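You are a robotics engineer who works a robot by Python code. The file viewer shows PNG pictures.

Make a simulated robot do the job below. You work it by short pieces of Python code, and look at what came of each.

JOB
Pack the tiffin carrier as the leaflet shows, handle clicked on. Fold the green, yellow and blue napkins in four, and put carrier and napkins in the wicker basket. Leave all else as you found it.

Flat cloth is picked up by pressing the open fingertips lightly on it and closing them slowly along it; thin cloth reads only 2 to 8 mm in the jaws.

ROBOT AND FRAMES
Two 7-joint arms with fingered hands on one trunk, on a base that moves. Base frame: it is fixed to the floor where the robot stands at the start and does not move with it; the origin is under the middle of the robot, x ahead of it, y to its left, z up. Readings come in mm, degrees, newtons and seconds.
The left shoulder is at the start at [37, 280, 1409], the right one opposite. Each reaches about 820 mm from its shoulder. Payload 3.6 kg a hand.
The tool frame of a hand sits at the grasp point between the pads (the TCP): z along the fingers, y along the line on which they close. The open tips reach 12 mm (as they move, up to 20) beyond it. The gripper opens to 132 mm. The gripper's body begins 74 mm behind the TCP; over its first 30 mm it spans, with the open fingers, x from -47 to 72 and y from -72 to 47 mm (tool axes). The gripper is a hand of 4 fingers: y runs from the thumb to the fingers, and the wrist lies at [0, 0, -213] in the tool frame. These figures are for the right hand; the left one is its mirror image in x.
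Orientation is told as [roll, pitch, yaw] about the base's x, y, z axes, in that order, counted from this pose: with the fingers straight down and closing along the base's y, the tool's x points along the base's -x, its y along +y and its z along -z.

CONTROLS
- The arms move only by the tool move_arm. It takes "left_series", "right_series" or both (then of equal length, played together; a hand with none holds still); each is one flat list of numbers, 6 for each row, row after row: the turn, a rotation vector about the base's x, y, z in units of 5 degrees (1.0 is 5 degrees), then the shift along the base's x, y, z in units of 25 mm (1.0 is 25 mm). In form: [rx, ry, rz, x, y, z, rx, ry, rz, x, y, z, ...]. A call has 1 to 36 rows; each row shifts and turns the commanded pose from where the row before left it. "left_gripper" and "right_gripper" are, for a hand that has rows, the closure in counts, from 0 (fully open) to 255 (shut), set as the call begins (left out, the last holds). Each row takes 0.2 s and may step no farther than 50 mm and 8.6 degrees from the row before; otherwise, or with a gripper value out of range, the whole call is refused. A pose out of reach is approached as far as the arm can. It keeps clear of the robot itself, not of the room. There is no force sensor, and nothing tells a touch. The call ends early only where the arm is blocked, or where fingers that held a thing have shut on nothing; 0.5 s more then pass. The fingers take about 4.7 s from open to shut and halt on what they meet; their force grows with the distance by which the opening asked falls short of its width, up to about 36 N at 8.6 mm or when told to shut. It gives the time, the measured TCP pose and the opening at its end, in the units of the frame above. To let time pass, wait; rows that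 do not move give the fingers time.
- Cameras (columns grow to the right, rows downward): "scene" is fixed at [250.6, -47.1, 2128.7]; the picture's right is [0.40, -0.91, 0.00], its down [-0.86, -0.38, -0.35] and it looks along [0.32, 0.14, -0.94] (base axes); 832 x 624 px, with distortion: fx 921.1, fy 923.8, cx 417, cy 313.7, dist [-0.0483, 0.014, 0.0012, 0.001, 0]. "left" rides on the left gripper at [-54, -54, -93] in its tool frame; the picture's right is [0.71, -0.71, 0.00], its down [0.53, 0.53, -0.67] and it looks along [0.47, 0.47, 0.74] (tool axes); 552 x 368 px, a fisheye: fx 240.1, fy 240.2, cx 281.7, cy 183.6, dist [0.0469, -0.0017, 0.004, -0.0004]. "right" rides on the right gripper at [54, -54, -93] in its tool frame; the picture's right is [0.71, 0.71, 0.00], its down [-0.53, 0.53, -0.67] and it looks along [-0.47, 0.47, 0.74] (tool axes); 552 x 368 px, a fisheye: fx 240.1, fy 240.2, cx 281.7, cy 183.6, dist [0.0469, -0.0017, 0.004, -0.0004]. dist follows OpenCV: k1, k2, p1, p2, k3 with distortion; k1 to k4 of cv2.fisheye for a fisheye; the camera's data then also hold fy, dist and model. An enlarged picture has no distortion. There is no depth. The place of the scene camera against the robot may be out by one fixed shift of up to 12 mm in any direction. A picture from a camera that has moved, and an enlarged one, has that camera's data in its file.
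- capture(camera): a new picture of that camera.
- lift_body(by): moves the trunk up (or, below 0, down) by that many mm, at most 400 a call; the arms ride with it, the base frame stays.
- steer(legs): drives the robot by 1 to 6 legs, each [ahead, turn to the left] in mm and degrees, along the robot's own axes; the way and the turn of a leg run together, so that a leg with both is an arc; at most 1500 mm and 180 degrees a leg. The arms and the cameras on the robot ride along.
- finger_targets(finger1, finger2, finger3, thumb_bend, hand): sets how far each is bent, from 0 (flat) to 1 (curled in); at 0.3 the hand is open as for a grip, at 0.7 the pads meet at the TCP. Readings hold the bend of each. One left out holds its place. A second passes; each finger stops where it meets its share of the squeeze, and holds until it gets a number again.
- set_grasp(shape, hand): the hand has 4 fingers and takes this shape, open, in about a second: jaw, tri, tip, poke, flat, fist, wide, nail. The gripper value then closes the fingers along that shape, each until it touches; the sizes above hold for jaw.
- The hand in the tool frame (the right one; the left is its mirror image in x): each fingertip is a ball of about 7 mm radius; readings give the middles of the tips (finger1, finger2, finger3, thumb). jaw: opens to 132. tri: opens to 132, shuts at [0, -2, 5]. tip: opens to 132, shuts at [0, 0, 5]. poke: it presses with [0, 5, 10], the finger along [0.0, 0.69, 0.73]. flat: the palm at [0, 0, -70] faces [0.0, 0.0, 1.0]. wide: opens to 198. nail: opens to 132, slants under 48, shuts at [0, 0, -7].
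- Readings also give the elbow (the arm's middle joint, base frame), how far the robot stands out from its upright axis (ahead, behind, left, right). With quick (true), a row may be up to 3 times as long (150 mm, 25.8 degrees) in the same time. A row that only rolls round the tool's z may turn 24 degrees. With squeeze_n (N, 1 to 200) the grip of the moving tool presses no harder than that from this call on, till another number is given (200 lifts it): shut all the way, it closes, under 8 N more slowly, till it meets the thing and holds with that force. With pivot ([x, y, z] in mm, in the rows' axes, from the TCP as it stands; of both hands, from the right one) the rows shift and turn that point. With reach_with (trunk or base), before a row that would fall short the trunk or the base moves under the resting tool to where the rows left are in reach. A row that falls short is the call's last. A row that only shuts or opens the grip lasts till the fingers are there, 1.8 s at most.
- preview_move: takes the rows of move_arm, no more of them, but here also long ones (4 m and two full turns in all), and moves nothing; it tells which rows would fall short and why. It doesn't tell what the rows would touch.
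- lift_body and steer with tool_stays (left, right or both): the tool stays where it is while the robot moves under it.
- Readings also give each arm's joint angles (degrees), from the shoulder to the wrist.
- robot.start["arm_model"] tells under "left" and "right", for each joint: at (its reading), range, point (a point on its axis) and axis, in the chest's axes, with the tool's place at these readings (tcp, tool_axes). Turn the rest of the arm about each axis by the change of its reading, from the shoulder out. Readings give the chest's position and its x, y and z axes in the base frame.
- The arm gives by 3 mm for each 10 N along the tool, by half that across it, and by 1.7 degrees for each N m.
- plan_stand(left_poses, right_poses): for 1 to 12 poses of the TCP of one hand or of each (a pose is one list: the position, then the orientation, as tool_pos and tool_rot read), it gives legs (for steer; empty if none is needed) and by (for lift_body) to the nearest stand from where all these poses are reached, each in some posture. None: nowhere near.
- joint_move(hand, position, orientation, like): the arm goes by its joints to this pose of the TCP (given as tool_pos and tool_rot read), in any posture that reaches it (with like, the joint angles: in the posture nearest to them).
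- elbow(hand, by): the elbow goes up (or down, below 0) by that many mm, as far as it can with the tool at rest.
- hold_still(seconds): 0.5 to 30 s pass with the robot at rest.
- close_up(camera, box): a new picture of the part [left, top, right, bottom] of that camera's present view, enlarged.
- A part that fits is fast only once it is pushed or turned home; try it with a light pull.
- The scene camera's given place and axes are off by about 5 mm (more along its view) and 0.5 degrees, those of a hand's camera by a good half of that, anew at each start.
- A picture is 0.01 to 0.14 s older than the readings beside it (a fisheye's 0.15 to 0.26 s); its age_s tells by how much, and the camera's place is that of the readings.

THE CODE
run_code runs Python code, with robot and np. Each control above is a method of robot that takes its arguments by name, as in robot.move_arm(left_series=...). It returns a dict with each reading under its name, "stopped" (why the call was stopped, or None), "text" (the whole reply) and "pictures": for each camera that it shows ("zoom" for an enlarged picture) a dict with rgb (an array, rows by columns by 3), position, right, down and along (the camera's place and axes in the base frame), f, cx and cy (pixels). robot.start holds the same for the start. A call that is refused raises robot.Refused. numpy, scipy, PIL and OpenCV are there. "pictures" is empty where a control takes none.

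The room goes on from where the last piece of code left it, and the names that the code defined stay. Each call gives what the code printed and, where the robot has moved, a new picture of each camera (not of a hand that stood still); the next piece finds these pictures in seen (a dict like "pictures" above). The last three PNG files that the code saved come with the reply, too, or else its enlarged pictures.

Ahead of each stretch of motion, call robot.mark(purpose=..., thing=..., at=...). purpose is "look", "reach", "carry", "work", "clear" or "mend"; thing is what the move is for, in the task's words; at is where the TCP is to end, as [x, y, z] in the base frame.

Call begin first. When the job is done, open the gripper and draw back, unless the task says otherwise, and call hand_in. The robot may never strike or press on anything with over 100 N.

Request:
begin()

```text
The code runs in /workdir/runs/start0.
time: 0.0
left_tool_pos: [522.8, 245.4, 1051.6]
left_tool_rot: [0.0, -0.3, 0.3]
left_grip_width: 132.0
left_shape: jaw
left_bend: [0.3, 0.3, 0.3, 0.3]
left_fingertips: [[-73.1, -0.1, 5.0], [1.2, 72.0, 5.1], [72.7, 0.2, 5.3], [0.5, -73.3, 5.2]]
left_joint angles: [56.9, 40.9, -58.6, 77.2, -110.9, 85.6, -46.4]
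left_elbow: [293.1, 421.8, 1297.0]
right_tool_pos: [329.6, -125.5, 1045.2]
right_tool_rot: [0.1, 0.5, 0.3]
right_grip_width: 132.0
right_shape: jaw
right_bend: [0.3, 0.3, 0.3, 0.3]
right_fingertips: [[71.2, -0.7, 4.9], [-0.4, 72.1, 4.3], [-72.5, 0.5, 4.9], [0.4, -73.0, 4.6]]
right_joint angles: [96.5, 34.1, -118.4, 116.8, 80.0, -46.6, 11.5]
right_elbow: [345.1, -332.7, 1460.8]
trunk travel left (down, up): [-676.0, 0.0]
robot x, y, heading: [-2.0, -0.7, 0.2]
stands out: [600.0, 260.0, 500.0, 400.0]
chest position: [1.2, 0.0, 1398.5]
chest axes: [[1.0, 0.0001, -0.0002], [-0.0001, 1.0, 0.0], [0.0002, 0.0, 1.0]]
at 0 s; pictures: scene, right, left
```

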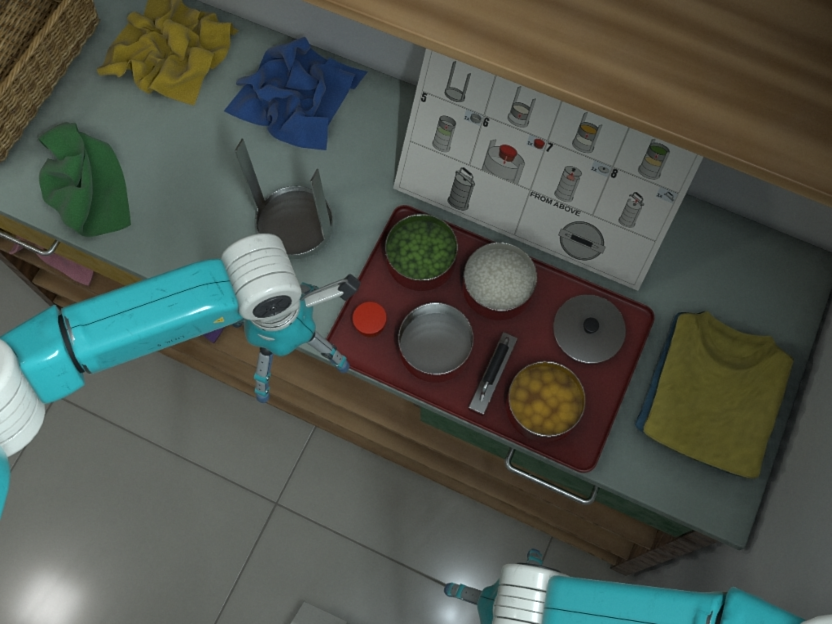

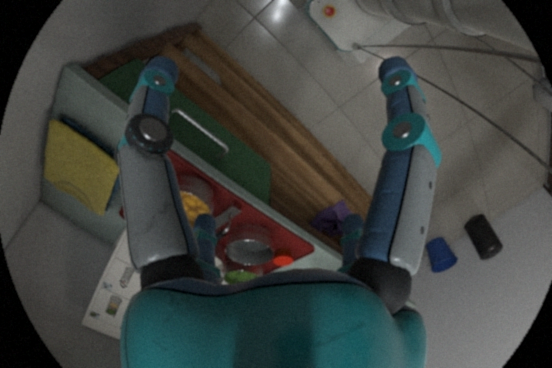

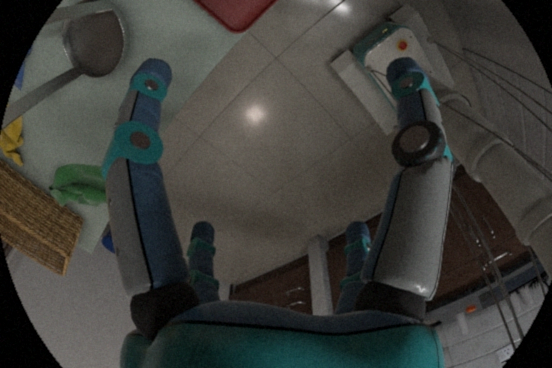

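```python
from PIL import Image
print(robot.start.keys())
print(robot.start['arm_model'])
for k,v in robot.start['pictures'].items():
    print(k,{a:b for a,b in v.items() if a!='rgb'})
z=robot.close_up(camera='scene',box=[385,40,715,290])
z2=robot.close_up(camera='scene',box=[400,40,560,160])
z3=robot.close_up(camera='scene',box=[540,95,710,225])
```

```text
dict_keys(['stopped', 'text', 'time', 'left_tool_pos', 'left_tool_rot', 'left_grip_width', 'left_shape', 'left_bend', 'left_fingertips', 'left_joint angles', 'left_elbow', 'right_tool_pos', 'right_tool_rot', 'right_grip_width', 'right_shape', 'right_bend', 'right_fingertips', 'right_joint angles', 'right_elbow', 'trunk travel left (down, up)', 'robot x, y, heading', 'stands out', 'chest position', 'chest axes', 'pictures', 'arm_model'])
{'left': {'at': [56.94, 40.86, -58.6, 77.24, -110.86, 85.61, -46.42], 'range': [[-66.0, 170.0], [-23.0, 147.0], [-147.0, 147.0], [2.0, 144.0], [-164.0, 164.0], [-115.0, 115.0], [-172.0, 172.0]], 'point': [[18.7, 214.6, 1.5], [35.5, 279.9, 10.3], [107.4, 329.6, -23.2], [291.8, 421.7, -101.2], [376.9, 379.1, -117.9], [519.3, 245.4, -131.9], [519.7, 245.4, -186.9]], 'axis': [[0.0003, -0.9553, -0.2955], [0.5447, -0.2477, 0.8012], [-0.768, -0.5312, 0.3578], [-0.2894, -0.2107, -0.9337], [-0.7269, 0.683, 0.0712], [0.685, 0.7285, 0.0046], [-0.0071, 0.0003, 1.0]], 'slides': [False, False, False, False, False, False, False], 'tcp': [520.8, 245.3, -344.8], 'tool_axes': [[-1.0, -0.0059, -0.0071], [-0.0059, 1.0, -0.0003], [0.0071, -0.0003, -1.0]]}, 'right': {'at': [96.53, 34.11, -118.38, 116.81, 80.03, -46.57, 11.49], 'range': [[-66.0, 170.0], [-23.0, 147.0], [-147.0, 147.0], [2.0, 144.0], [-164.0, 164.0], [-115.0, 115.0], [-172.0, 172.0]], 'point': [[18.7, -214.6, 1.5], [38.6, -276.0, 22.9], [127.6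, -299.0, 40.8], [344.1, -333.1, 62.9], [358.8, -265.1, -4.2], [328.9, -125.7, -138.5], [328.5, -125.6, -193.5]], 'axis': [[-0.0003, -0.9553, 0.2955], [0.1146, -0.2936, -0.949], [0.9503, -0.2459, 0.1908], [0.0367, 0.6974, 0.7157], [-0.1527, 0.7117, -0.6857], [0.979, 0.2036, -0.0067], [-0.0071, 0.0011, -1.0]], 'slides': [False, False, False, False, False, False, False], 'tcp': [327.4, -125.4, -351.4], 'tool_axes': [[-1.0, -0.0045, 0.0071], [-0.0045, 1.0, 0.0011], [-0.0071, 0.0011, -1.0]]}}
scene {'position': array([ 250.6,  -47.1, 2128.7]), 'right': array([ 0.4044, -0.9146,  0.    ]), 'down': array([-0.8579, -0.3793, -0.3465]), 'along': array([ 0.3169,  0.1401, -0.938 ]), 'f': 921.1, 'cx': 417.0, 'cy': 313.7, 'fy': 923.8, 'dist': array([-0.0483,  0.014 ,  0.0012,  0.001 ,  0.    ]), 'model': 'radial', 'age_s': 0.017}
right {'position': array([ 275.4, -179.5, 1138.3]), 'right': array([-0.7115,  0.7027,  0.0071]), 'down': array([0.5279, 0.5278, 0.6654]), 'along': array([ 0.4638,  0.4772, -0.7465]), 'f': 240.1, 'cx': 281.7, 'cy': 183.6, 'fy': 240.2, 'dist': array([ 0.0469, -0.0017,  0.004 , -0.0004]), 'model': 'fisheye', 'age_s': 0.237}
left {'position': array([ 576.4,  192.1, 1145.2]), 'right': array([-0.7017, -0.7125, -0.0051]), 'down': array([-0.5343,  0.5216,  0.6652]), 'along': array([-0.4713,  0.4695, -0.7466]), 'f': 240.1, 'cx': 281.7, 'cy': 183.6, 'fy': 240.2, 'dist': array([ 0.0469, -0.0017,  0.004 , -0.0004]), 'model': 'fisheye', 'age_s': 0.237}
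at 0 s; pictures: 002_zoom.png, 003_zoom.png, 004_zoom.png
```

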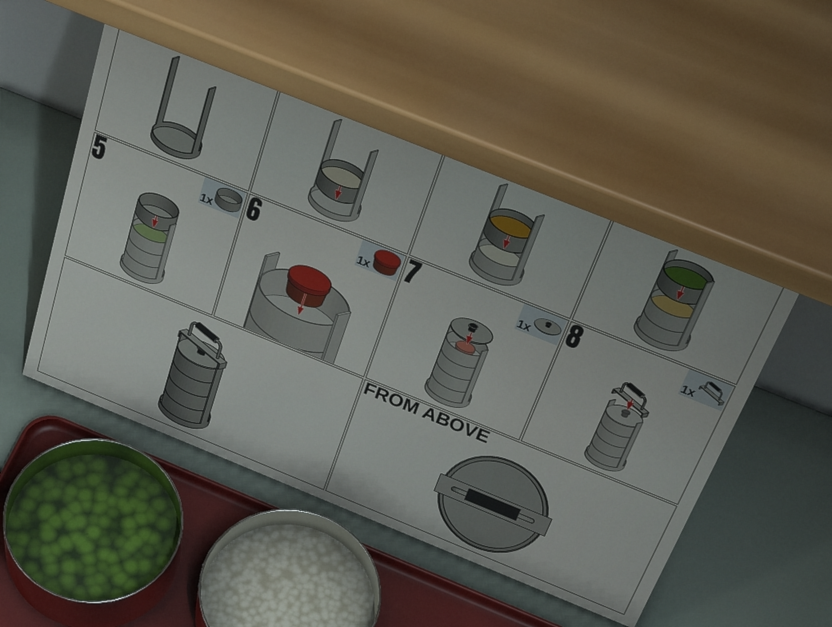

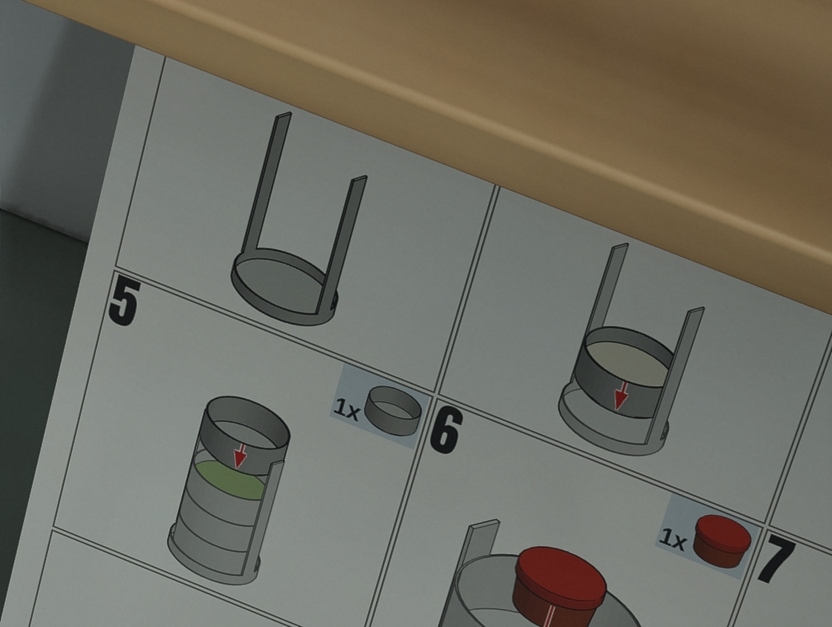

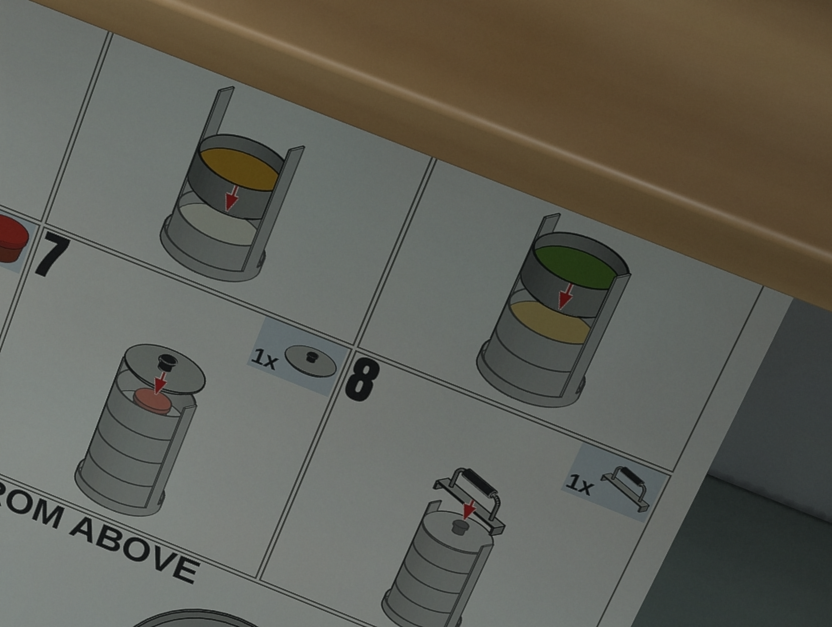

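```python
za=robot.close_up(camera='scene',box=[210,125,370,265])
zb=robot.close_up(camera='scene',box=[320,195,660,475])
zc=robot.close_up(camera='scene',box=[430,320,570,425])
```

```text
at 0 s; pictures: 005_zoom.png, 006_zoom.png, 007_zoom.png
```

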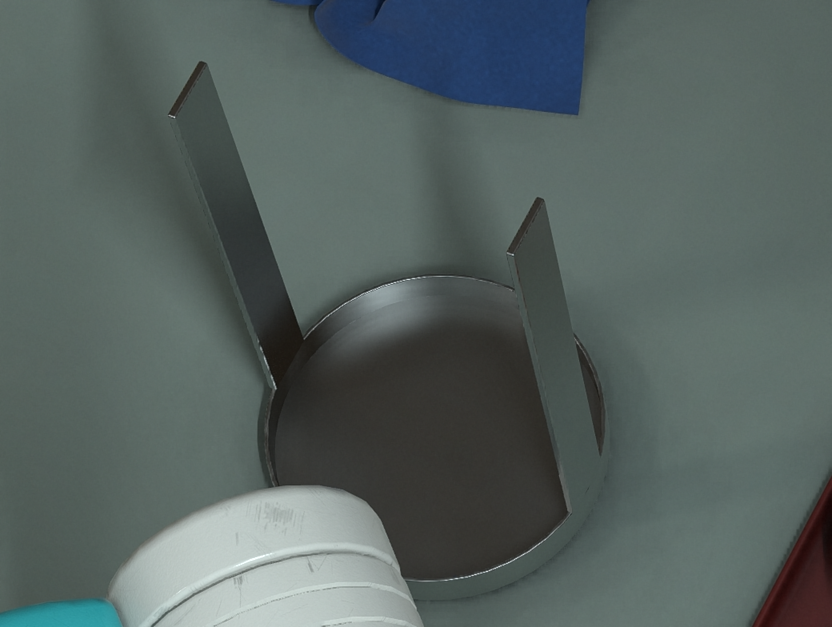

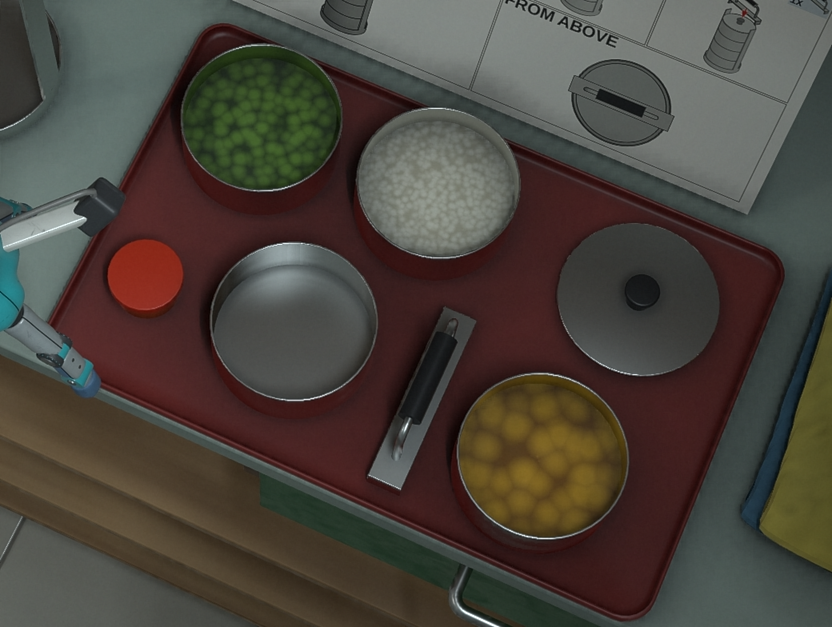

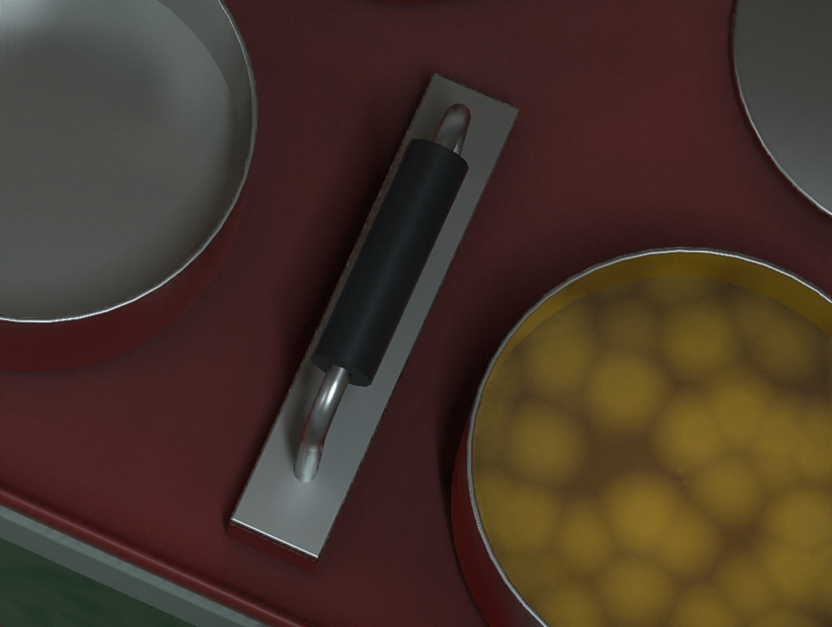

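```python
zd=robot.close_up(camera='scene',box=[0,0,380,260])
ze=robot.close_up(camera='scene',box=[420,140,540,230])
zf=robot.close_up(camera='scene',box=[545,175,675,272])
```

```text
at 0 s; pictures: 008_zoom.png, 009_zoom.png, 010_zoom.png
```

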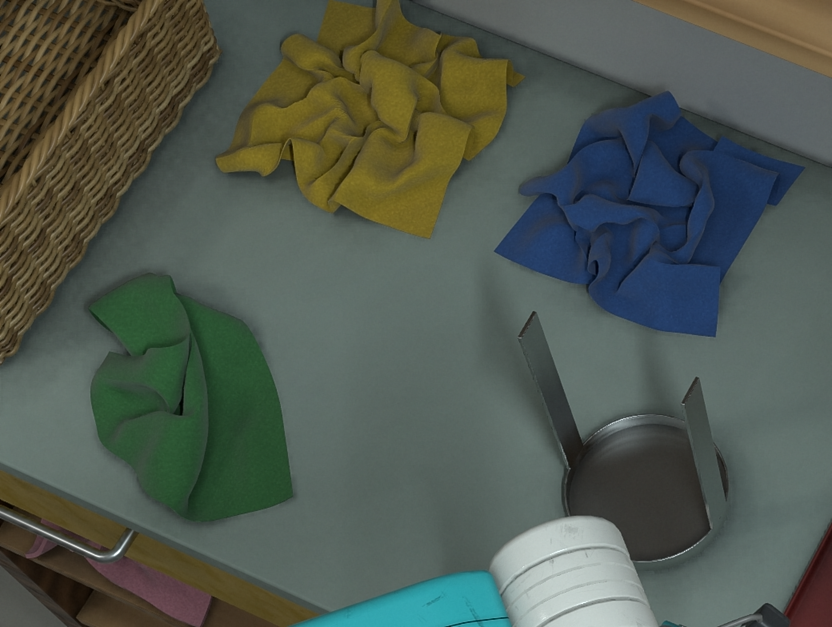

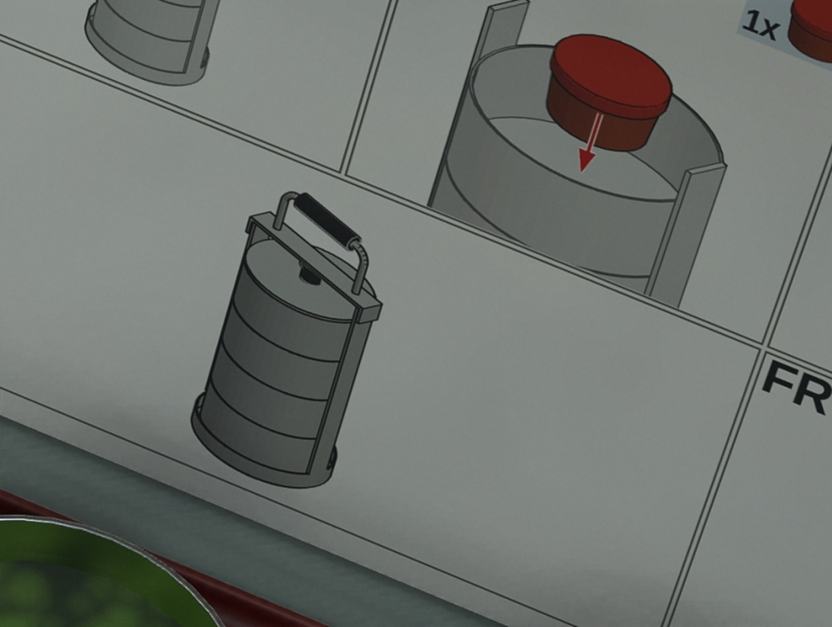

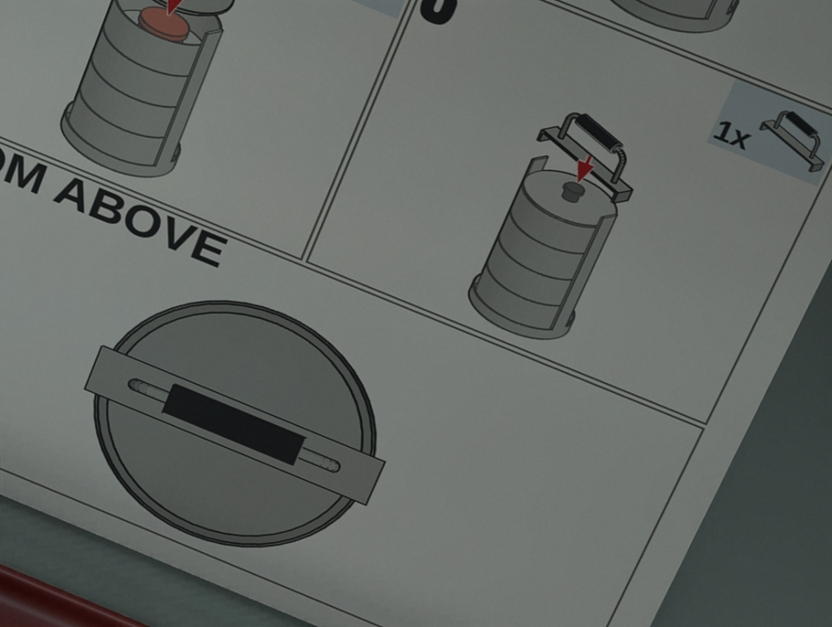

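```python
import cv2
from scipy.spatial.transform import Rotation as Ro
from scipy.optimize import least_squares
np.set_printoptions(precision=1,suppress=True,linewidth=150)
def Kd(p):
    return np.array([[p['f'],0,p['cx']],[0,p.get('fy',p['f']),p['cy']],[0,0,1.]])
def Rc(p):
    M=np.array([p['right'],p['down'],p['along']],float).T
    U,_,V=np.linalg.svd(M); return U@V
def ray(p,u,v):
    pt=np.array([[[u,v]]],float)
    m=p.get('model')
    if m=='fisheye':
        x=(u-p['cx'])/p['f']; y=(v-p['cy'])/p['fy']; td=np.hypot(x,y); th=td; k=p['dist']
        for _ in range(20):
            th=th-(th*(1+k[0]*th**2+k[1]*th**4+k[2]*th**6+k[3]*th**8)-td)/(1+3*k[0]*th**2+5*k[1]*th**4+7*k[2]*th**6+9*k[3]*th**8)
        d=np.array([x/max(td,1e-9)*np.sin(th),y/max(td,1e-9)*np.sin(th),np.cos(th)])
    elif m=='radial':
        x,y=cv2.undistortPoints(pt,Kd(p),np.array(p['dist'],float))[0,0]; d=np.array([x,y,1])
    else:
        d=np.array([(u-p['cx'])/p['f'],(v-p['cy'])/p.get('fy',p['f']),1])
    d=Rc(p)@d
    return d/np.linalg.norm(d)
def bp(p,u,v,z):
    d=ray(p,u,v); o=np.array(p['position'],float); return o+d*(z-o[2])/d[2]
def proj(p,X):
    X=np.atleast_2d(np.array(X,float)); c=(X-p['position'])@Rc(p)
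    m=p.get('model')
    if m=='fisheye':
        r=np.hypot(c[:,0],c[:,1]); th=np.arctan2(r,c[:,2]); k=p['dist']
        td=th*(1+k[0]*th**2+k[1]*th**4+k[2]*th**6+k[3]*th**8)
        return np.c_[p['cx']+p['f']*td*c[:,0]/r,p['cy']+p['fy']*td*c[:,1]/r]
    if m=='radial':
        return cv2.projectPoints(c,np.zeros(3),np.zeros(3),Kd(p),np.array(p['dist'],float))[0][:,0]
    return np.c_[p['cx']+p['f']*c[:,0]/c[:,2],p['cy']+p.get('fy',p['f'])*c[:,1]/c[:,2]]
def tri(*obs):
    A=np.zeros((3,3));b=np.zeros(3);L=[]
    for p,u,v in obs:
        d=ray(p,u,v);M=np.eye(3)-np.outer(d,d);A+=M;b+=M@p['position'];L.append((M,p['position']))
    X=np.linalg.solve(A,b)
    return X,[round(float(np.linalg.norm(M@(X-o))),1) for M,o in L]
def Z(r): return r['pictures']['zoom']
S0=robot.start['pictures']
print({a:b for a,b in Z(za).items() if a!='rgb'})
zl=robot.close_up(camera='left',box=[0,0,160,130])
zr=robot.close_up(camera='right',box=[160,170,330,300])
zr2=robot.close_up(camera='right',box=[20,40,220,240])
print({a:b for a,b in Z(zl).items() if a!='rgb'})
```

```text
{'position': array([ 250.6,  -47.1, 2128.7]), 'right': array([ 0.4, -0.9,  0. ]), 'down': array([-0.9, -0.4, -0.3]), 'along': array([ 0.3,  0.1, -0.9]), 'f': 4104.9, 'cx': 984.5, 'cy': 843.4, 'age_s': 0.017}
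{'position': array([ 576.4,  192.1, 1145.2]), 'right': array([-0.7, -0.7, -0. ]), 'down': array([-0.5,  0.5,  0.7]), 'along': array([-0.5,  0.5, -0.7]), 'f': 290.6, 'cx': 623.1, 'cy': 623.1, 'age_s': 0.237}
at 0 s; pictures: 011_zoom.png, 012_zoom.png, 013_zoom.png
```

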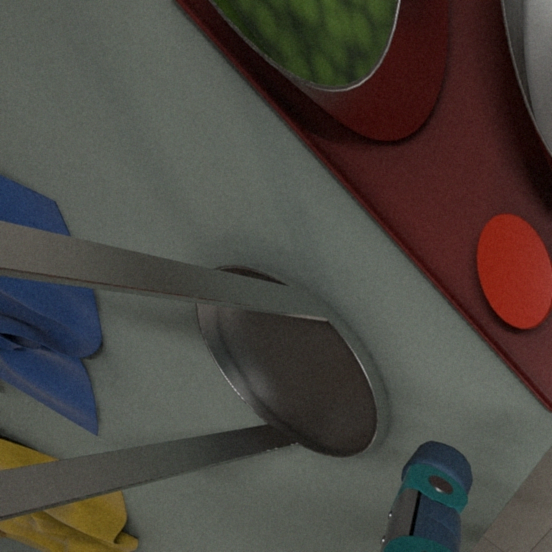

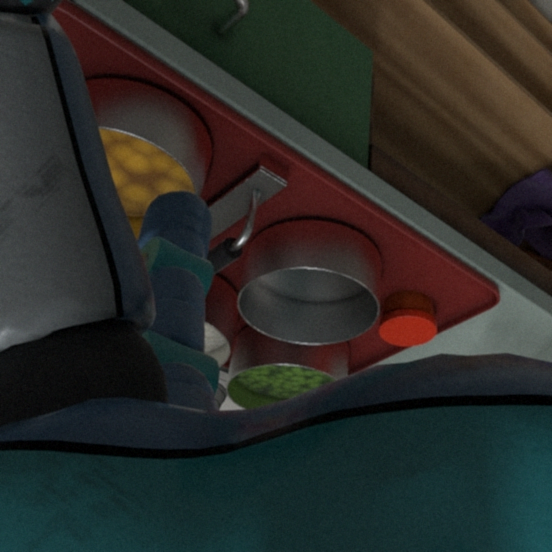

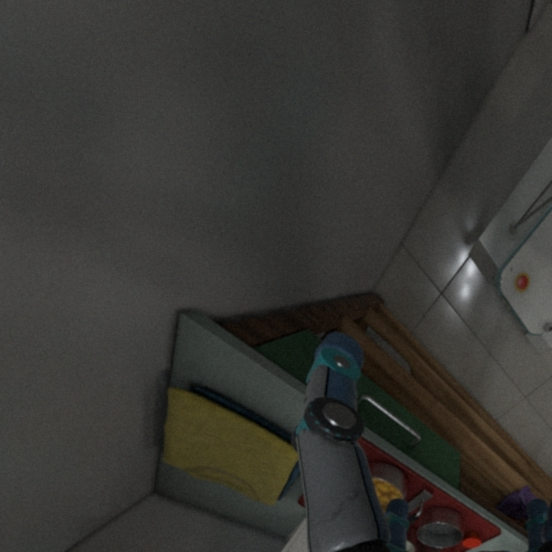

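```python
A,B,C,D=Z(za),Z(zb),Z(zc),Z(zd); L1=Z(zl); R1=Z(zr); R2=Z(zr2)
print('red top', tri((B,145.5,275),(L1,515,271),(R1,408,330)))
print('red top', tri((B,145.5,275),(L1,515,271)),tri((B,145.5,275),(R1,408,330)))
print('empty', tri((B,294,321),(R1,309,304)))
print('handle corner', tri((C,231,520),(R1,287,184)), tri((C,318,557),(R1,262,167)))
print('blue corner', tri((D,496,251),(L1,98,435)),tri((D,716,337),(L1,55,201)))
print('yellow corner', tri((D,431,238),(L1,137,545)))
print('frame base post', tri((A,569,513),(L1,328,320)), tri((A,275,389),(L1,298,444)))
print('counter corner', tri((S0['scene'],745,547),(R2,181,311)), tri((S0['scene'],832,254),(R2,156,493)))
```

```text
red top (array([660.7, 213.8, 821.8]), [4.1, 6.6, 4.5])
red top (array([671.6, 216.4, 790.9]), [4.6, 4.6]) (array([654.9, 211.6, 824.9]), [1.8, 1.8])
empty (array([659.6, 105.1, 843.5]), [1.8, 1.8])
handle corner (array([590.5,  22.2, 813.9]), [2.2, 2.2]) (array([590.8,  -0.6, 812.2]), [2.6, 2.6])
blue corner (array([889.6, 582.3, 824.2]), [0.7, 0.7]) (array([885. , 394.2, 832.3]), [1.0, 1.0])
yellow corner (array([822.5, 597.5, 901.6]), [18.8, 18.8])
frame base post (array([726.7, 315.2, 874.1]), [0.7, 0.7]) (array([739.7, 436.3, 848.4]), [2.5, 2.5])
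counter corner (array([ 571.4, -421.2,  778.4]), [0.0, 0.0]) (array([1067.6, -419.3,  784.3]), [4.2, 4.2])
at 0 s; pictures: none, as the robot has not moved
```

```python
zr3=robot.close_up(camera='right',box=[215,195,315,285]); R3=Z(zr3)
zl2=robot.close_up(camera='left',box=[150,0,300,70]); L2=Z(zl2)
zl3=robot.close_up(camera='left',box=[0,60,140,290]); L3=Z(zl3)
```

```text
at 0 s; pictures: 014_zoom.png, 015_zoom.png, 016_zoom.png
```

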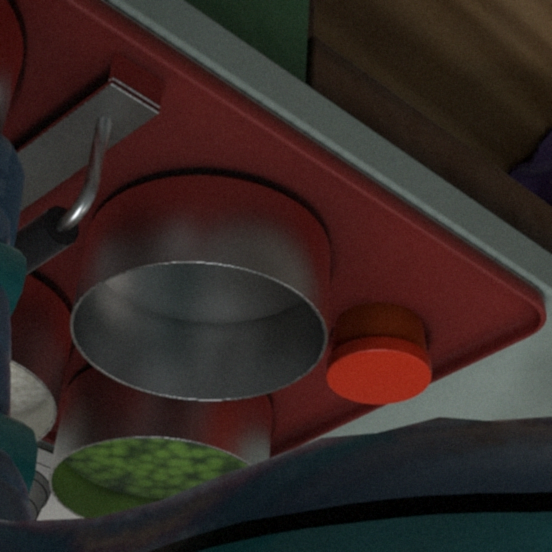

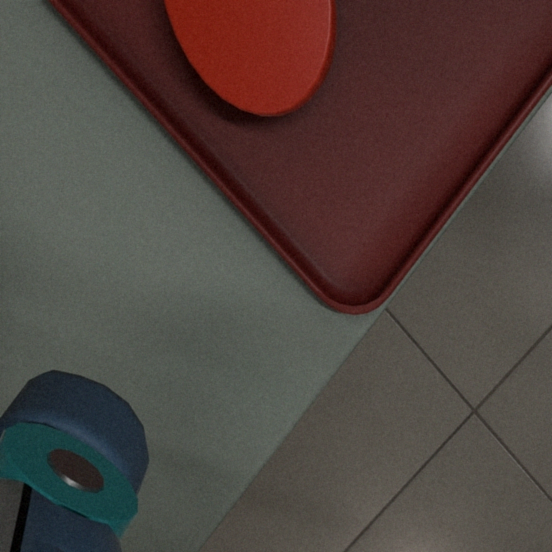

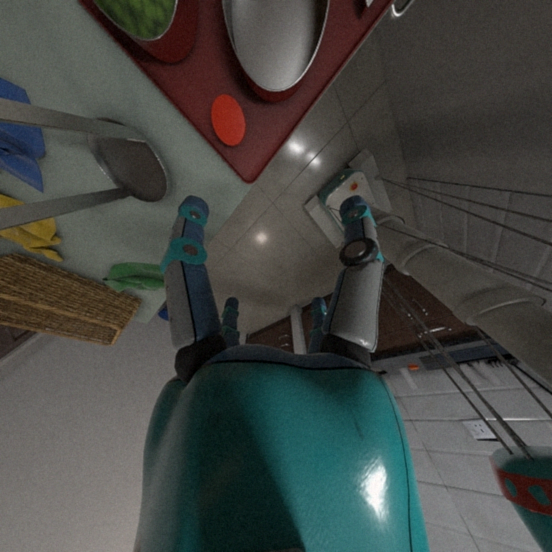

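```python
R0=np.diag([-1.,1,-1])
def rotm(rpy): return Ro.from_euler('xyz',rpy,degrees=True).as_matrix()@R0
def tips(r,h):
    return np.array(r[h+'_tool_pos'])+np.array(r[h+'_fingertips'])@rotm(r[h+'_tool_rot']).T
from PIL import ImageDraw
def overlay(p,pts,name,lines=(),col=(255,0,0),scale=1,gain=1.0):
    im=Image.fromarray(np.clip(p['rgb'].astype(float)*gain,0,255).astype(np.uint8))
    if scale!=1: im=im.resize((int(im.width*scale),int(im.height*scale)),Image.LANCZOS)
    d=ImageDraw.Draw(im)
    if len(pts):
        for i,(u,v) in enumerate((proj(p,pts)+.5)*scale-.5):
            d.line([u-5,v,u+5,v],fill=col);d.line([u,v-5,u,v+5],fill=col);d.text((u+4,v+3),str(i),fill=col)
    for L in lines:
        q=(proj(p,L)+.5)*scale-.5
        d.line([tuple(a) for a in q],fill=(0,255,255),width=1)
    im.save(name)
T1=Z(robot.close_up(camera='scene',box=[190,255,390,415]))
T2=Z(robot.close_up(camera='scene',box=[420,515,570,624]))
overlay(T1,tips(robot.start,'left'),'t1.png',gain=1.4)
overlay(T2,tips(robot.start,'right'),'t2.png',gain=1.4)
R4=Z(robot.close_up(camera='right',box=[300,0,552,290]))
overlay(R4,[],'t3.png',gain=1.5,scale=1.5)
print(proj(T1,tips(robot.start,'left')),proj(T2,tips(robot.start,'right')))
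```

```text
[[518.4 129.8]
 [213.9 244.6]
 [313.8 530.4]
 [627.  416.6]] [[364.5 912.7]
 [167.1 417.1]
 [618.  230.2]
 [828.8 720.6]]
at 0 s; pictures: t1.png, t2.png, t3.png
```

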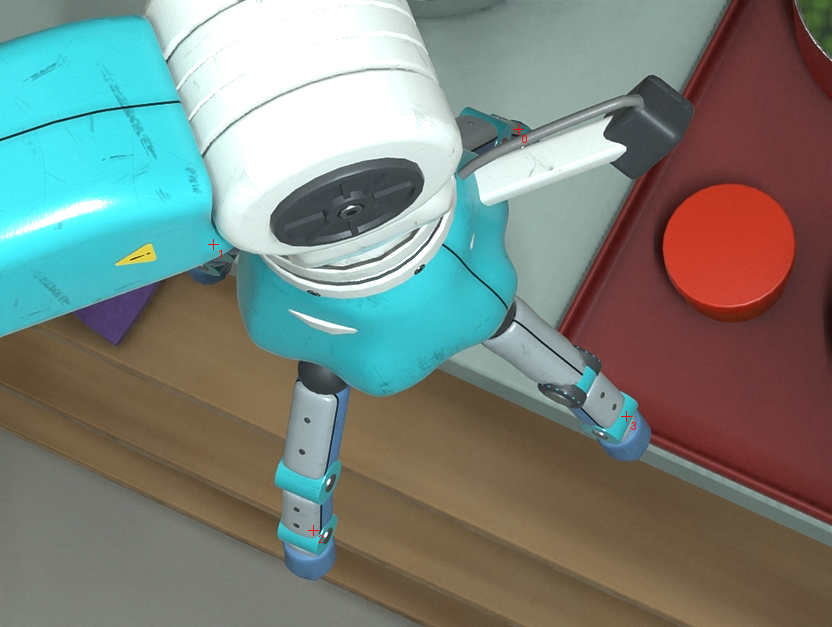

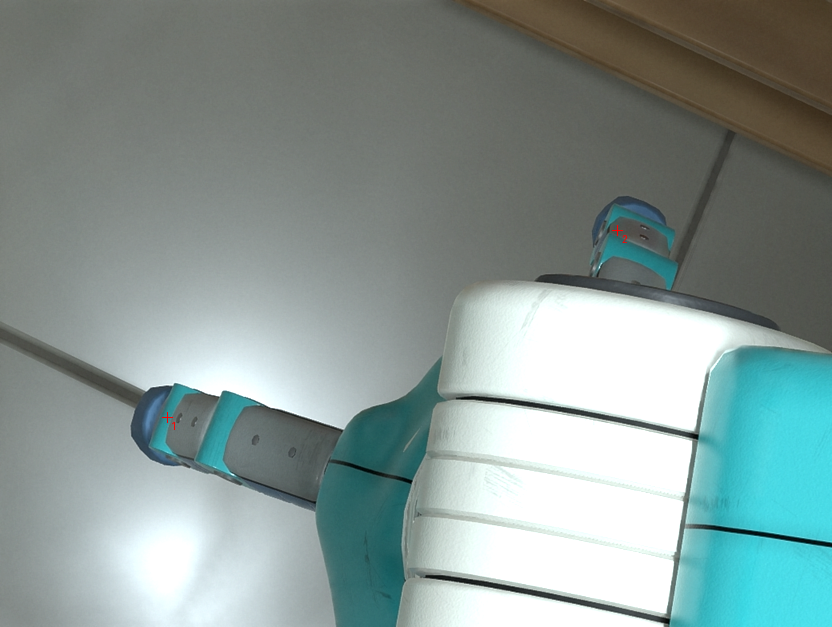

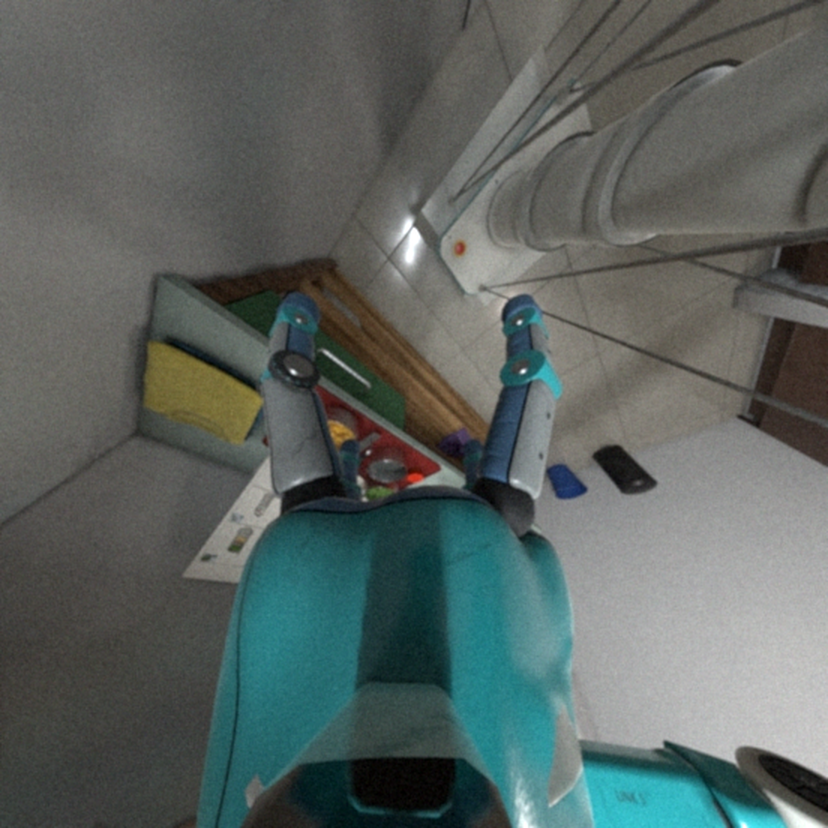

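```python
sc=S0['scene']
print('cam in T1',proj(T1,[S0['left']['position']]))
print('wall floor',bp(R2,377,292,0),bp(R2,403,243,0),bp(R2,470,170,0), bp(R4,335/1.5,250/1.5,0), bp(R4,420/1.5,100/1.5,0))
print('bins',bp(R4,558/1.5,467/1.5,0),bp(R4,608/1.5,450/1.5,0))
print('left wall',bp(R4,600/1.5,447/1.5,0),bp(R4,738/1.5,420/1.5,0))
print('base corner scene',[bp(sc,304,602,z) for z in (0,100,200)])
for z in (780,790,800):
    print(z,'front edge',bp(sc,0,211,z),bp(sc,745,547,z),bp(L2,385,310,z),bp(L2,200,550,z),bp(R3,130,0,z),bp(R3,552,258,z),'back',bp(sc,832,254,z),bp(sc,412,85,z))
print('cab edge rays')
for z in (1200,1300,1400,1500):
    print(z,bp(sc,310,3,z),bp(sc,832,205,z))
for h,kw in (('left',{}),):
    pass
L4=Z(robot.close_up(camera='left',box=[0,0,552,368]))
overlay(L4,[],'t1.png',gain=1.5,scale=1.6)
L5=Z(robot.close_up(camera='left',box=[0,100,110,290]))
overlay(L5,[],'t2.png',gain=1.5,scale=1.6)
L6=Z(robot.close_up(camera='left',box=[20,120,130,270]))
overlay(L6,[],'t3.png',gain=1.5,scale=1.6)
```

```text
cam in T1 [[618.8 130.1]]
wall floor [ 572.9 -399.9    0. ] [ 382.1 -404.7    0. ] [  98.  -348.1    0. ] [ 540.7 -402.1   -0. ] [  15.5 -402.2    0. ]
bins [ 434.1 2165.     0. ] [  -8.2 2199.5    0. ]
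left wall [  35.4 2091.     0. ] [-865.1 2495.     0. ]
base corner scene [array([246.7, 225.6,   0. ]), array([246.9, 212.8, 100. ]), array([247.1, 199.9, 200. ])]
780 front edge [593.2 855.8 780. ] [ 571.1 -420.7  780. ] [583.9 254.4 780. ] [586.7 414.3 780. ] [578.7  -4.7 780. ] [570.8 251.  780. ] back [1071.  -416.3  780. ] [1086.3  331.9  780. ]
790 front edge [590.7 849.1 790. ] [ 568.7 -418.   790. ] [583.7 252.7 790. ] [586.4 408.2 790. ] [570.3  -9.5 790. ] [562.5 239.  790. ] back [1064.9 -413.6  790. ] [1080.1  329.1  790. ]
800 front edge [588.1 842.4 800. ] [ 566.3 -415.2  800. ] [583.5 251.  800. ] [586.1 402.2 800. ] [561.8 -14.4 800. ] [554.3 226.9 800. ] back [1058.8 -410.8  800. ] [1073.9  326.3  800. ]
cab edge rays
1200 [ 884.7  378.2 1200. ] [ 874.9 -285.8 1200. ]
1300 [ 816.4  332.4 1300. ] [ 807.7 -260.1 1300. ]
1400 [ 748.1  286.6 1400. ] [ 740.5 -234.4 1400. ]
1500 [ 679.8  240.8 1500. ] [ 673.2 -208.7 1500. ]
at 0 s; pictures: t1.png, t2.png, t3.png
```

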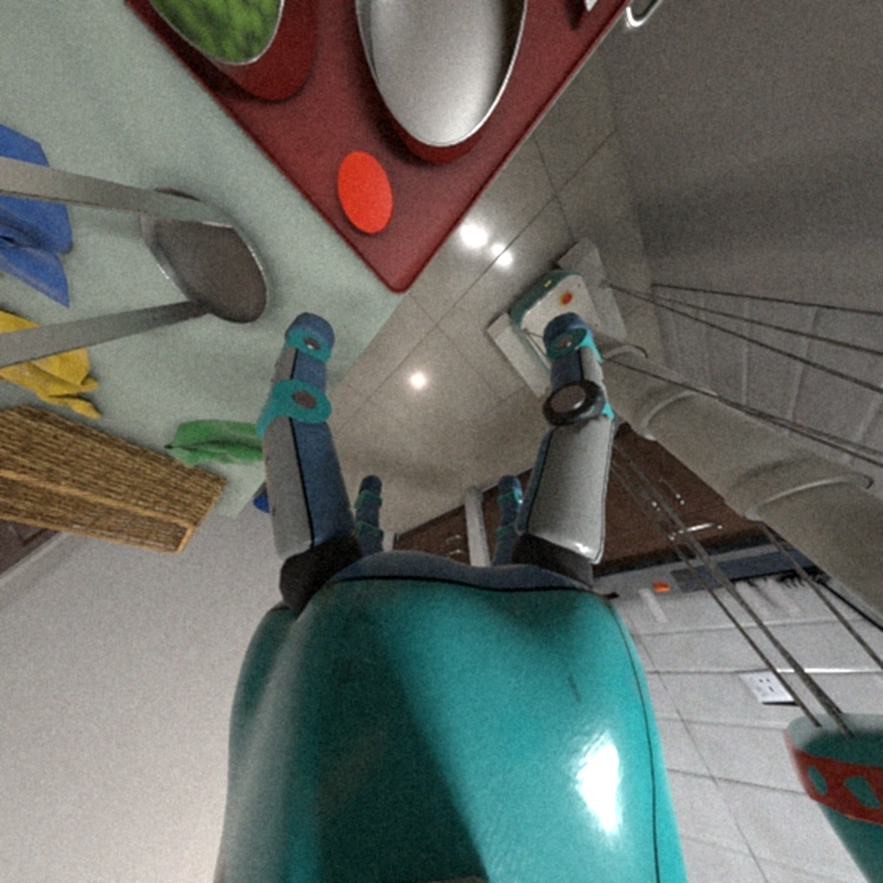

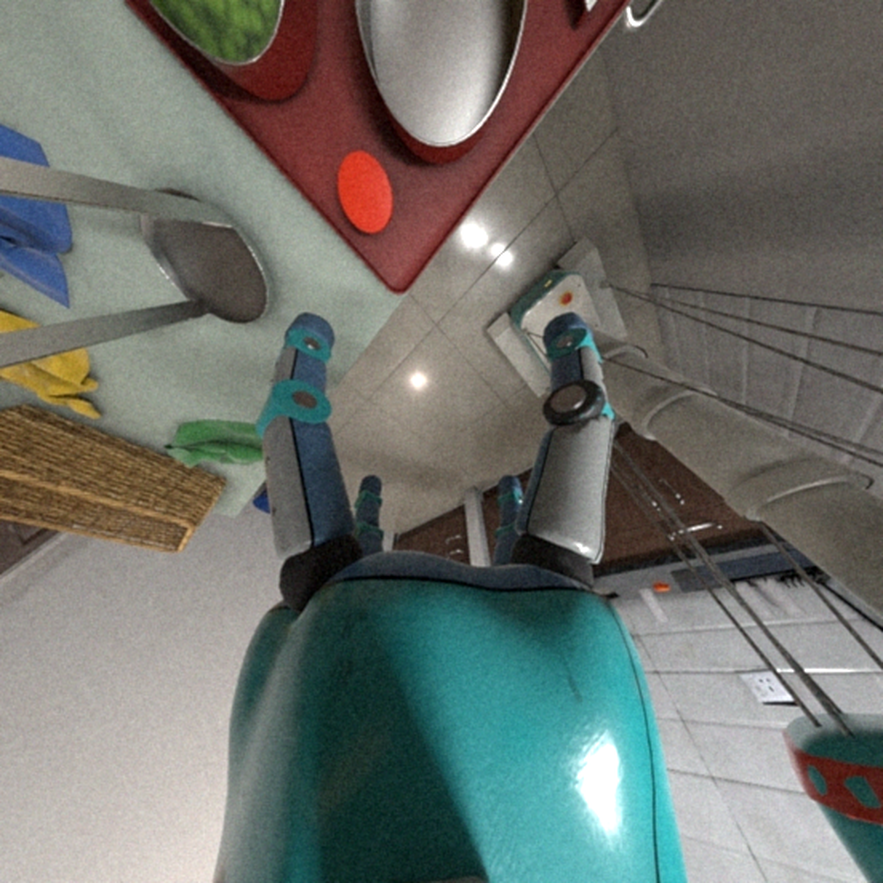

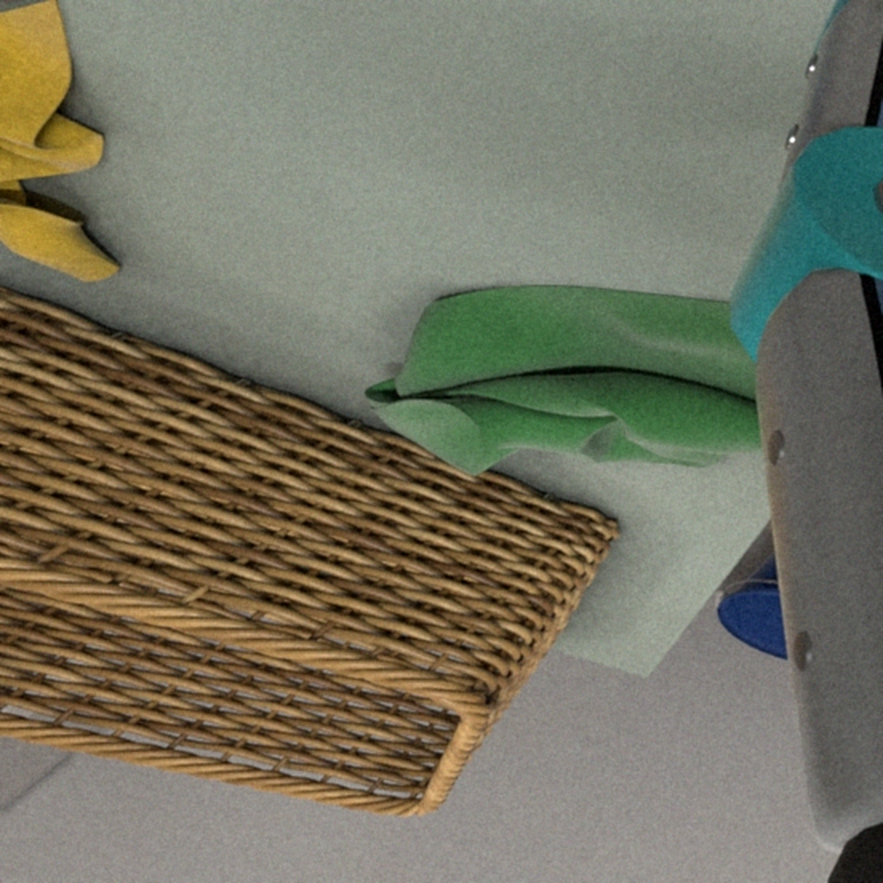

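```python
def zoom(cam,box): return Z(robot.close_up(camera=cam,box=[float(b) for b in box]))
def zoomat(cam,X,half,p=None):
    if p is None: p=robot.capture(camera=cam)['pictures'][cam]
    u,v=proj(p,X)[0]; H,W=p['rgb'].shape[:2]
    ar=H/W if cam=='scene' else 1
    return zoom(cam,[max(0,u-half),max(0,v-half*ar),min(W,u+half),min(H,v+half*ar)])
def circ(c,r,n=72,a0=0,a1=360):
    a=np.radians(np.linspace(a0,a1,n)); return np.c_[c[0]+r*np.cos(a),c[1]+r*np.sin(a),np.full(n,c[2])]
from scipy.ndimage import map_coordinates,gaussian_filter
def ridge_pts(p,c,r,w=5,n=120,a0=0,a1=360,mode='ridge',chan=None,sig=1.0):
    g=p['rgb'].astype(float); g=g.mean(2) if chan is None else g@np.array(chan,float)
    g=gaussian_filter(g,sig)
    out=[]
    for a in np.radians(np.linspace(a0,a1,n,endpoint=False)):
        rr=np.linspace(r-w,r+w,81); P=np.c_[c[0]+rr*np.cos(a),c[1]+rr*np.sin(a),np.full(81,c[2])]
        q=proj(p,P)
        if q.min()<1 or q[:,0].max()>g.shape[1]-2 or q[:,1].max()>g.shape[0]-2: continue
        s=map_coordinates(g,[q[:,1],q[:,0]],order=3,prefilter=False)
        if mode=='ridge':
            k=10; t=s[k:-k]-np.maximum(s[:-2*k],s[2*k:])*0.5-np.minimum(s[:-2*k],s[2*k:])*0.5; i=np.argmax(t)+k
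        else:
            t=np.abs(np.gradient(s)); i=np.argmax(t[2:-2])+2
        out.append(q[i])
    return np.array(out)
def fitcirc(p,uv,z,c0,r0):
    P=np.array([bp(p,u,v,z) for u,v in uv])
    f=lambda x:np.hypot(P[:,0]-x[0],P[:,1]-x[1])-x[2]
    s=least_squares(f,[c0[0],c0[1],r0],loss='cauchy',f_scale=0.4)
    return s.x,np.median(np.abs(s.fun))
G={}
for nm,(u,v) in dict(green=(422,247),rice=(500,276),empty=(436,339),yellow=(547,398),lid=(590,328),red=(369,317)).items():
    zz=dict(lid=795,red=820).get(nm,840)
    p=zoom('scene',[u-70,v-52.5,u+70,v+52.5]); c=bp(sc,u,v,zz); r=25 if nm=='red' else 55
    for w in (6,3):
        uv=ridge_pts(p,c,r,w=w,mode='edge' if nm in('red','lid') else 'ridge',chan=(0,1,0) if nm=='lid' else None)
        x,e=fitcirc(p,uv,zz,c,r); c=np.array([x[0],x[1],zz]); r=x[2]
    G[nm]=(p,uv,c,r); print(nm,c,round(r,2),round(e,2))
F1=zoom('left',[80,40,230,330]); overlay(F1,[],'t1.png',gain=1.5,scale=1.5)
F2=zoom('left',[330,40,470,300]); overlay(F2,[],'t2.png',gain=1.5,scale=1.5)
overlay(G['lid'][0],[],'t3.png',lines=[circ(G['lid'][2],G['lid'][3])],gain=1.6)
```

```text
green [788.2 183.5 840. ] 54.85 0.09
rice [792.3  54.7 840. ] 54.71 0.21
empty [662.2 104.6 840. ] 54.75 0.07
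yellow [643.1 -78.5 840. ] 54.77 0.05
lid [786.8 -99.7 795. ] 55.5 0.07
red [658.1 212.  820. ] 25.35 0.07
at 0 s; pictures: t1.png, t2.png, t3.png
```

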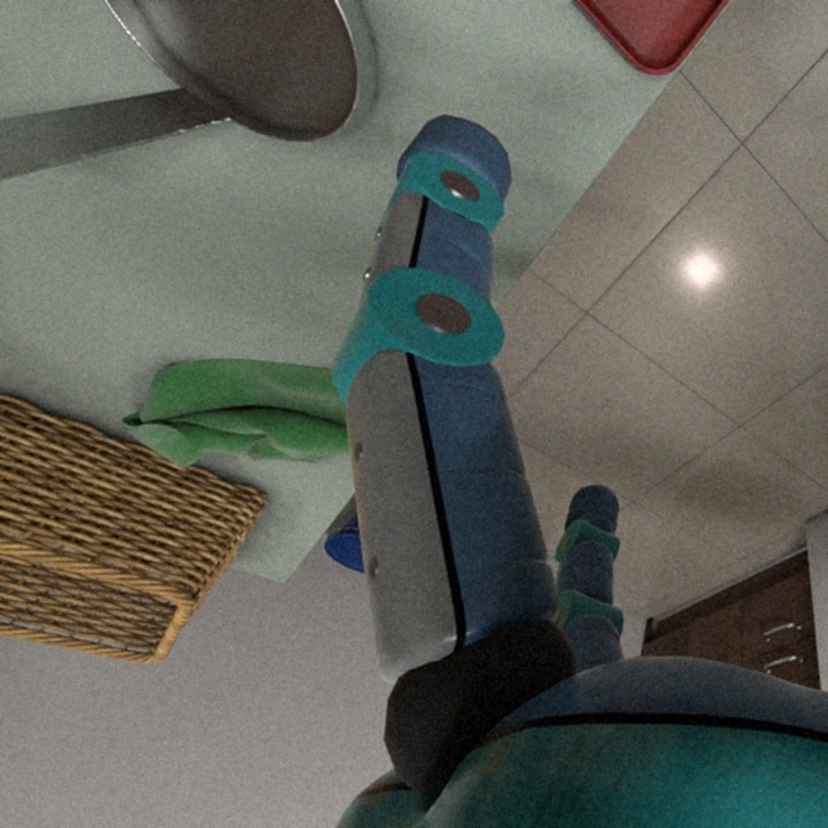

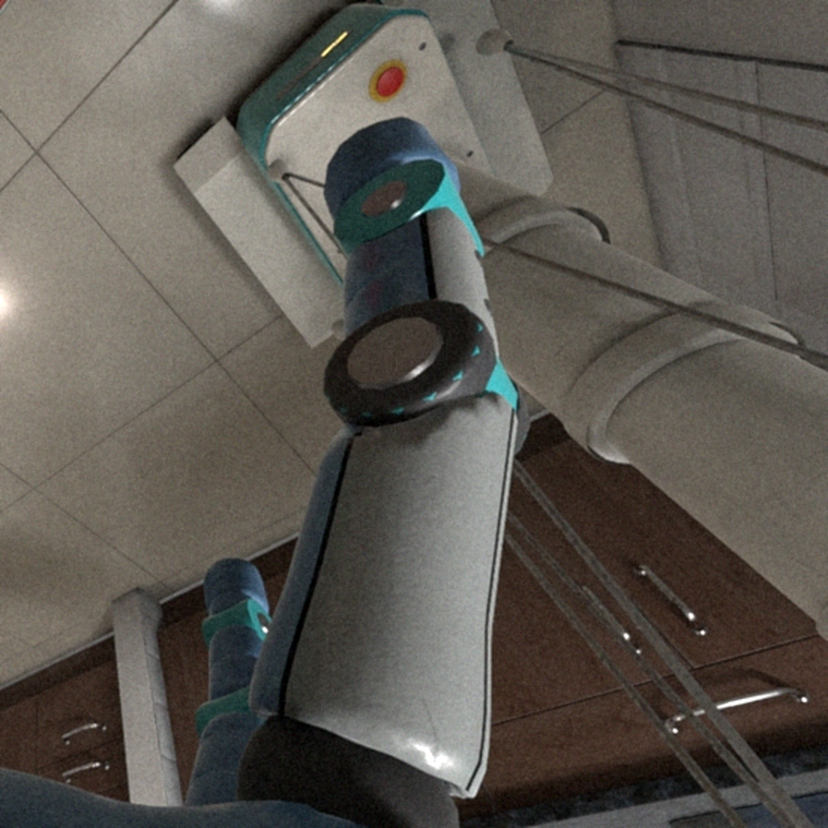

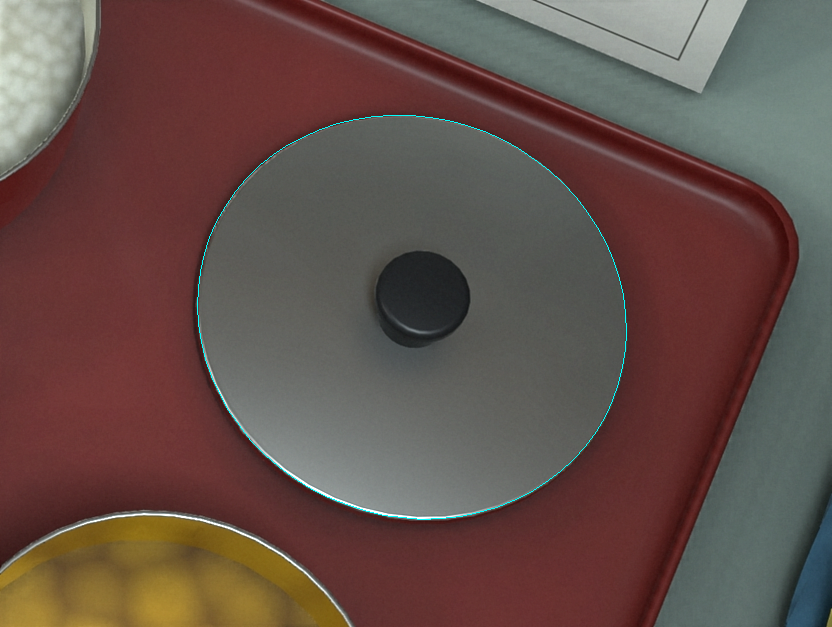

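```python
LA=zoom('left',[0,0,300,160]); 
overlay(LA,[],'t1.png',lines=[circ(G[n][2],G[n][3]) for n in ('empty','green','red')],gain=1.5,scale=1.5)
overlay(R3,[],'t2.png',lines=[circ(G[n][2],G[n][3]) for n in ('empty','green','red')],gain=1.5,scale=1.5)
def totool(r,h,X): return (np.array(X)-r[h+'_tool_pos'])@rotm(r[h+'_tool_rot'])
def onplane_tool(p,r,h,u,v,ax,val):
    Rm=rotm(r[h+'_tool_rot']); o=totool(r,h,p['position']); d=ray(p,u,v)@Rm
    return o+d*(val-o[ax])/d[ax]
for nm,(u,v) in dict(dip=(460,185),pip=(443,313),base=(460,655),pip_in=(503,345),pin_base=(555,610),out_base=(385,675)).items():
    print(nm,onplane_tool(F1,robot.start,'left',u/1.5,v/1.5,1,-7.5))
for nm,(u,v) in dict(dip=(383,198),pip=(395,352),base=(285,712)).items():
    print(nm,onplane_tool(F2,robot.start,'left',u/1.5,v/1.5,0,-7.5))
```

```text
dip [-69.2  -7.5 -19.9]
pip [-59.5  -7.5 -44.8]
base [-41.9  -7.5 -78.2]
pip_in [-52.4  -7.5 -44.1]
pin_base [-35.3  -7.5 -72.3]
out_base [-46.3  -7.5 -80.7]
dip [ -7.5 -68.4 -15.9]
pip [ -7.5 -57.9 -42.2]
base [ -7.5 -34.9 -72.4]
at 0 s; pictures: t1.png, t2.png
```

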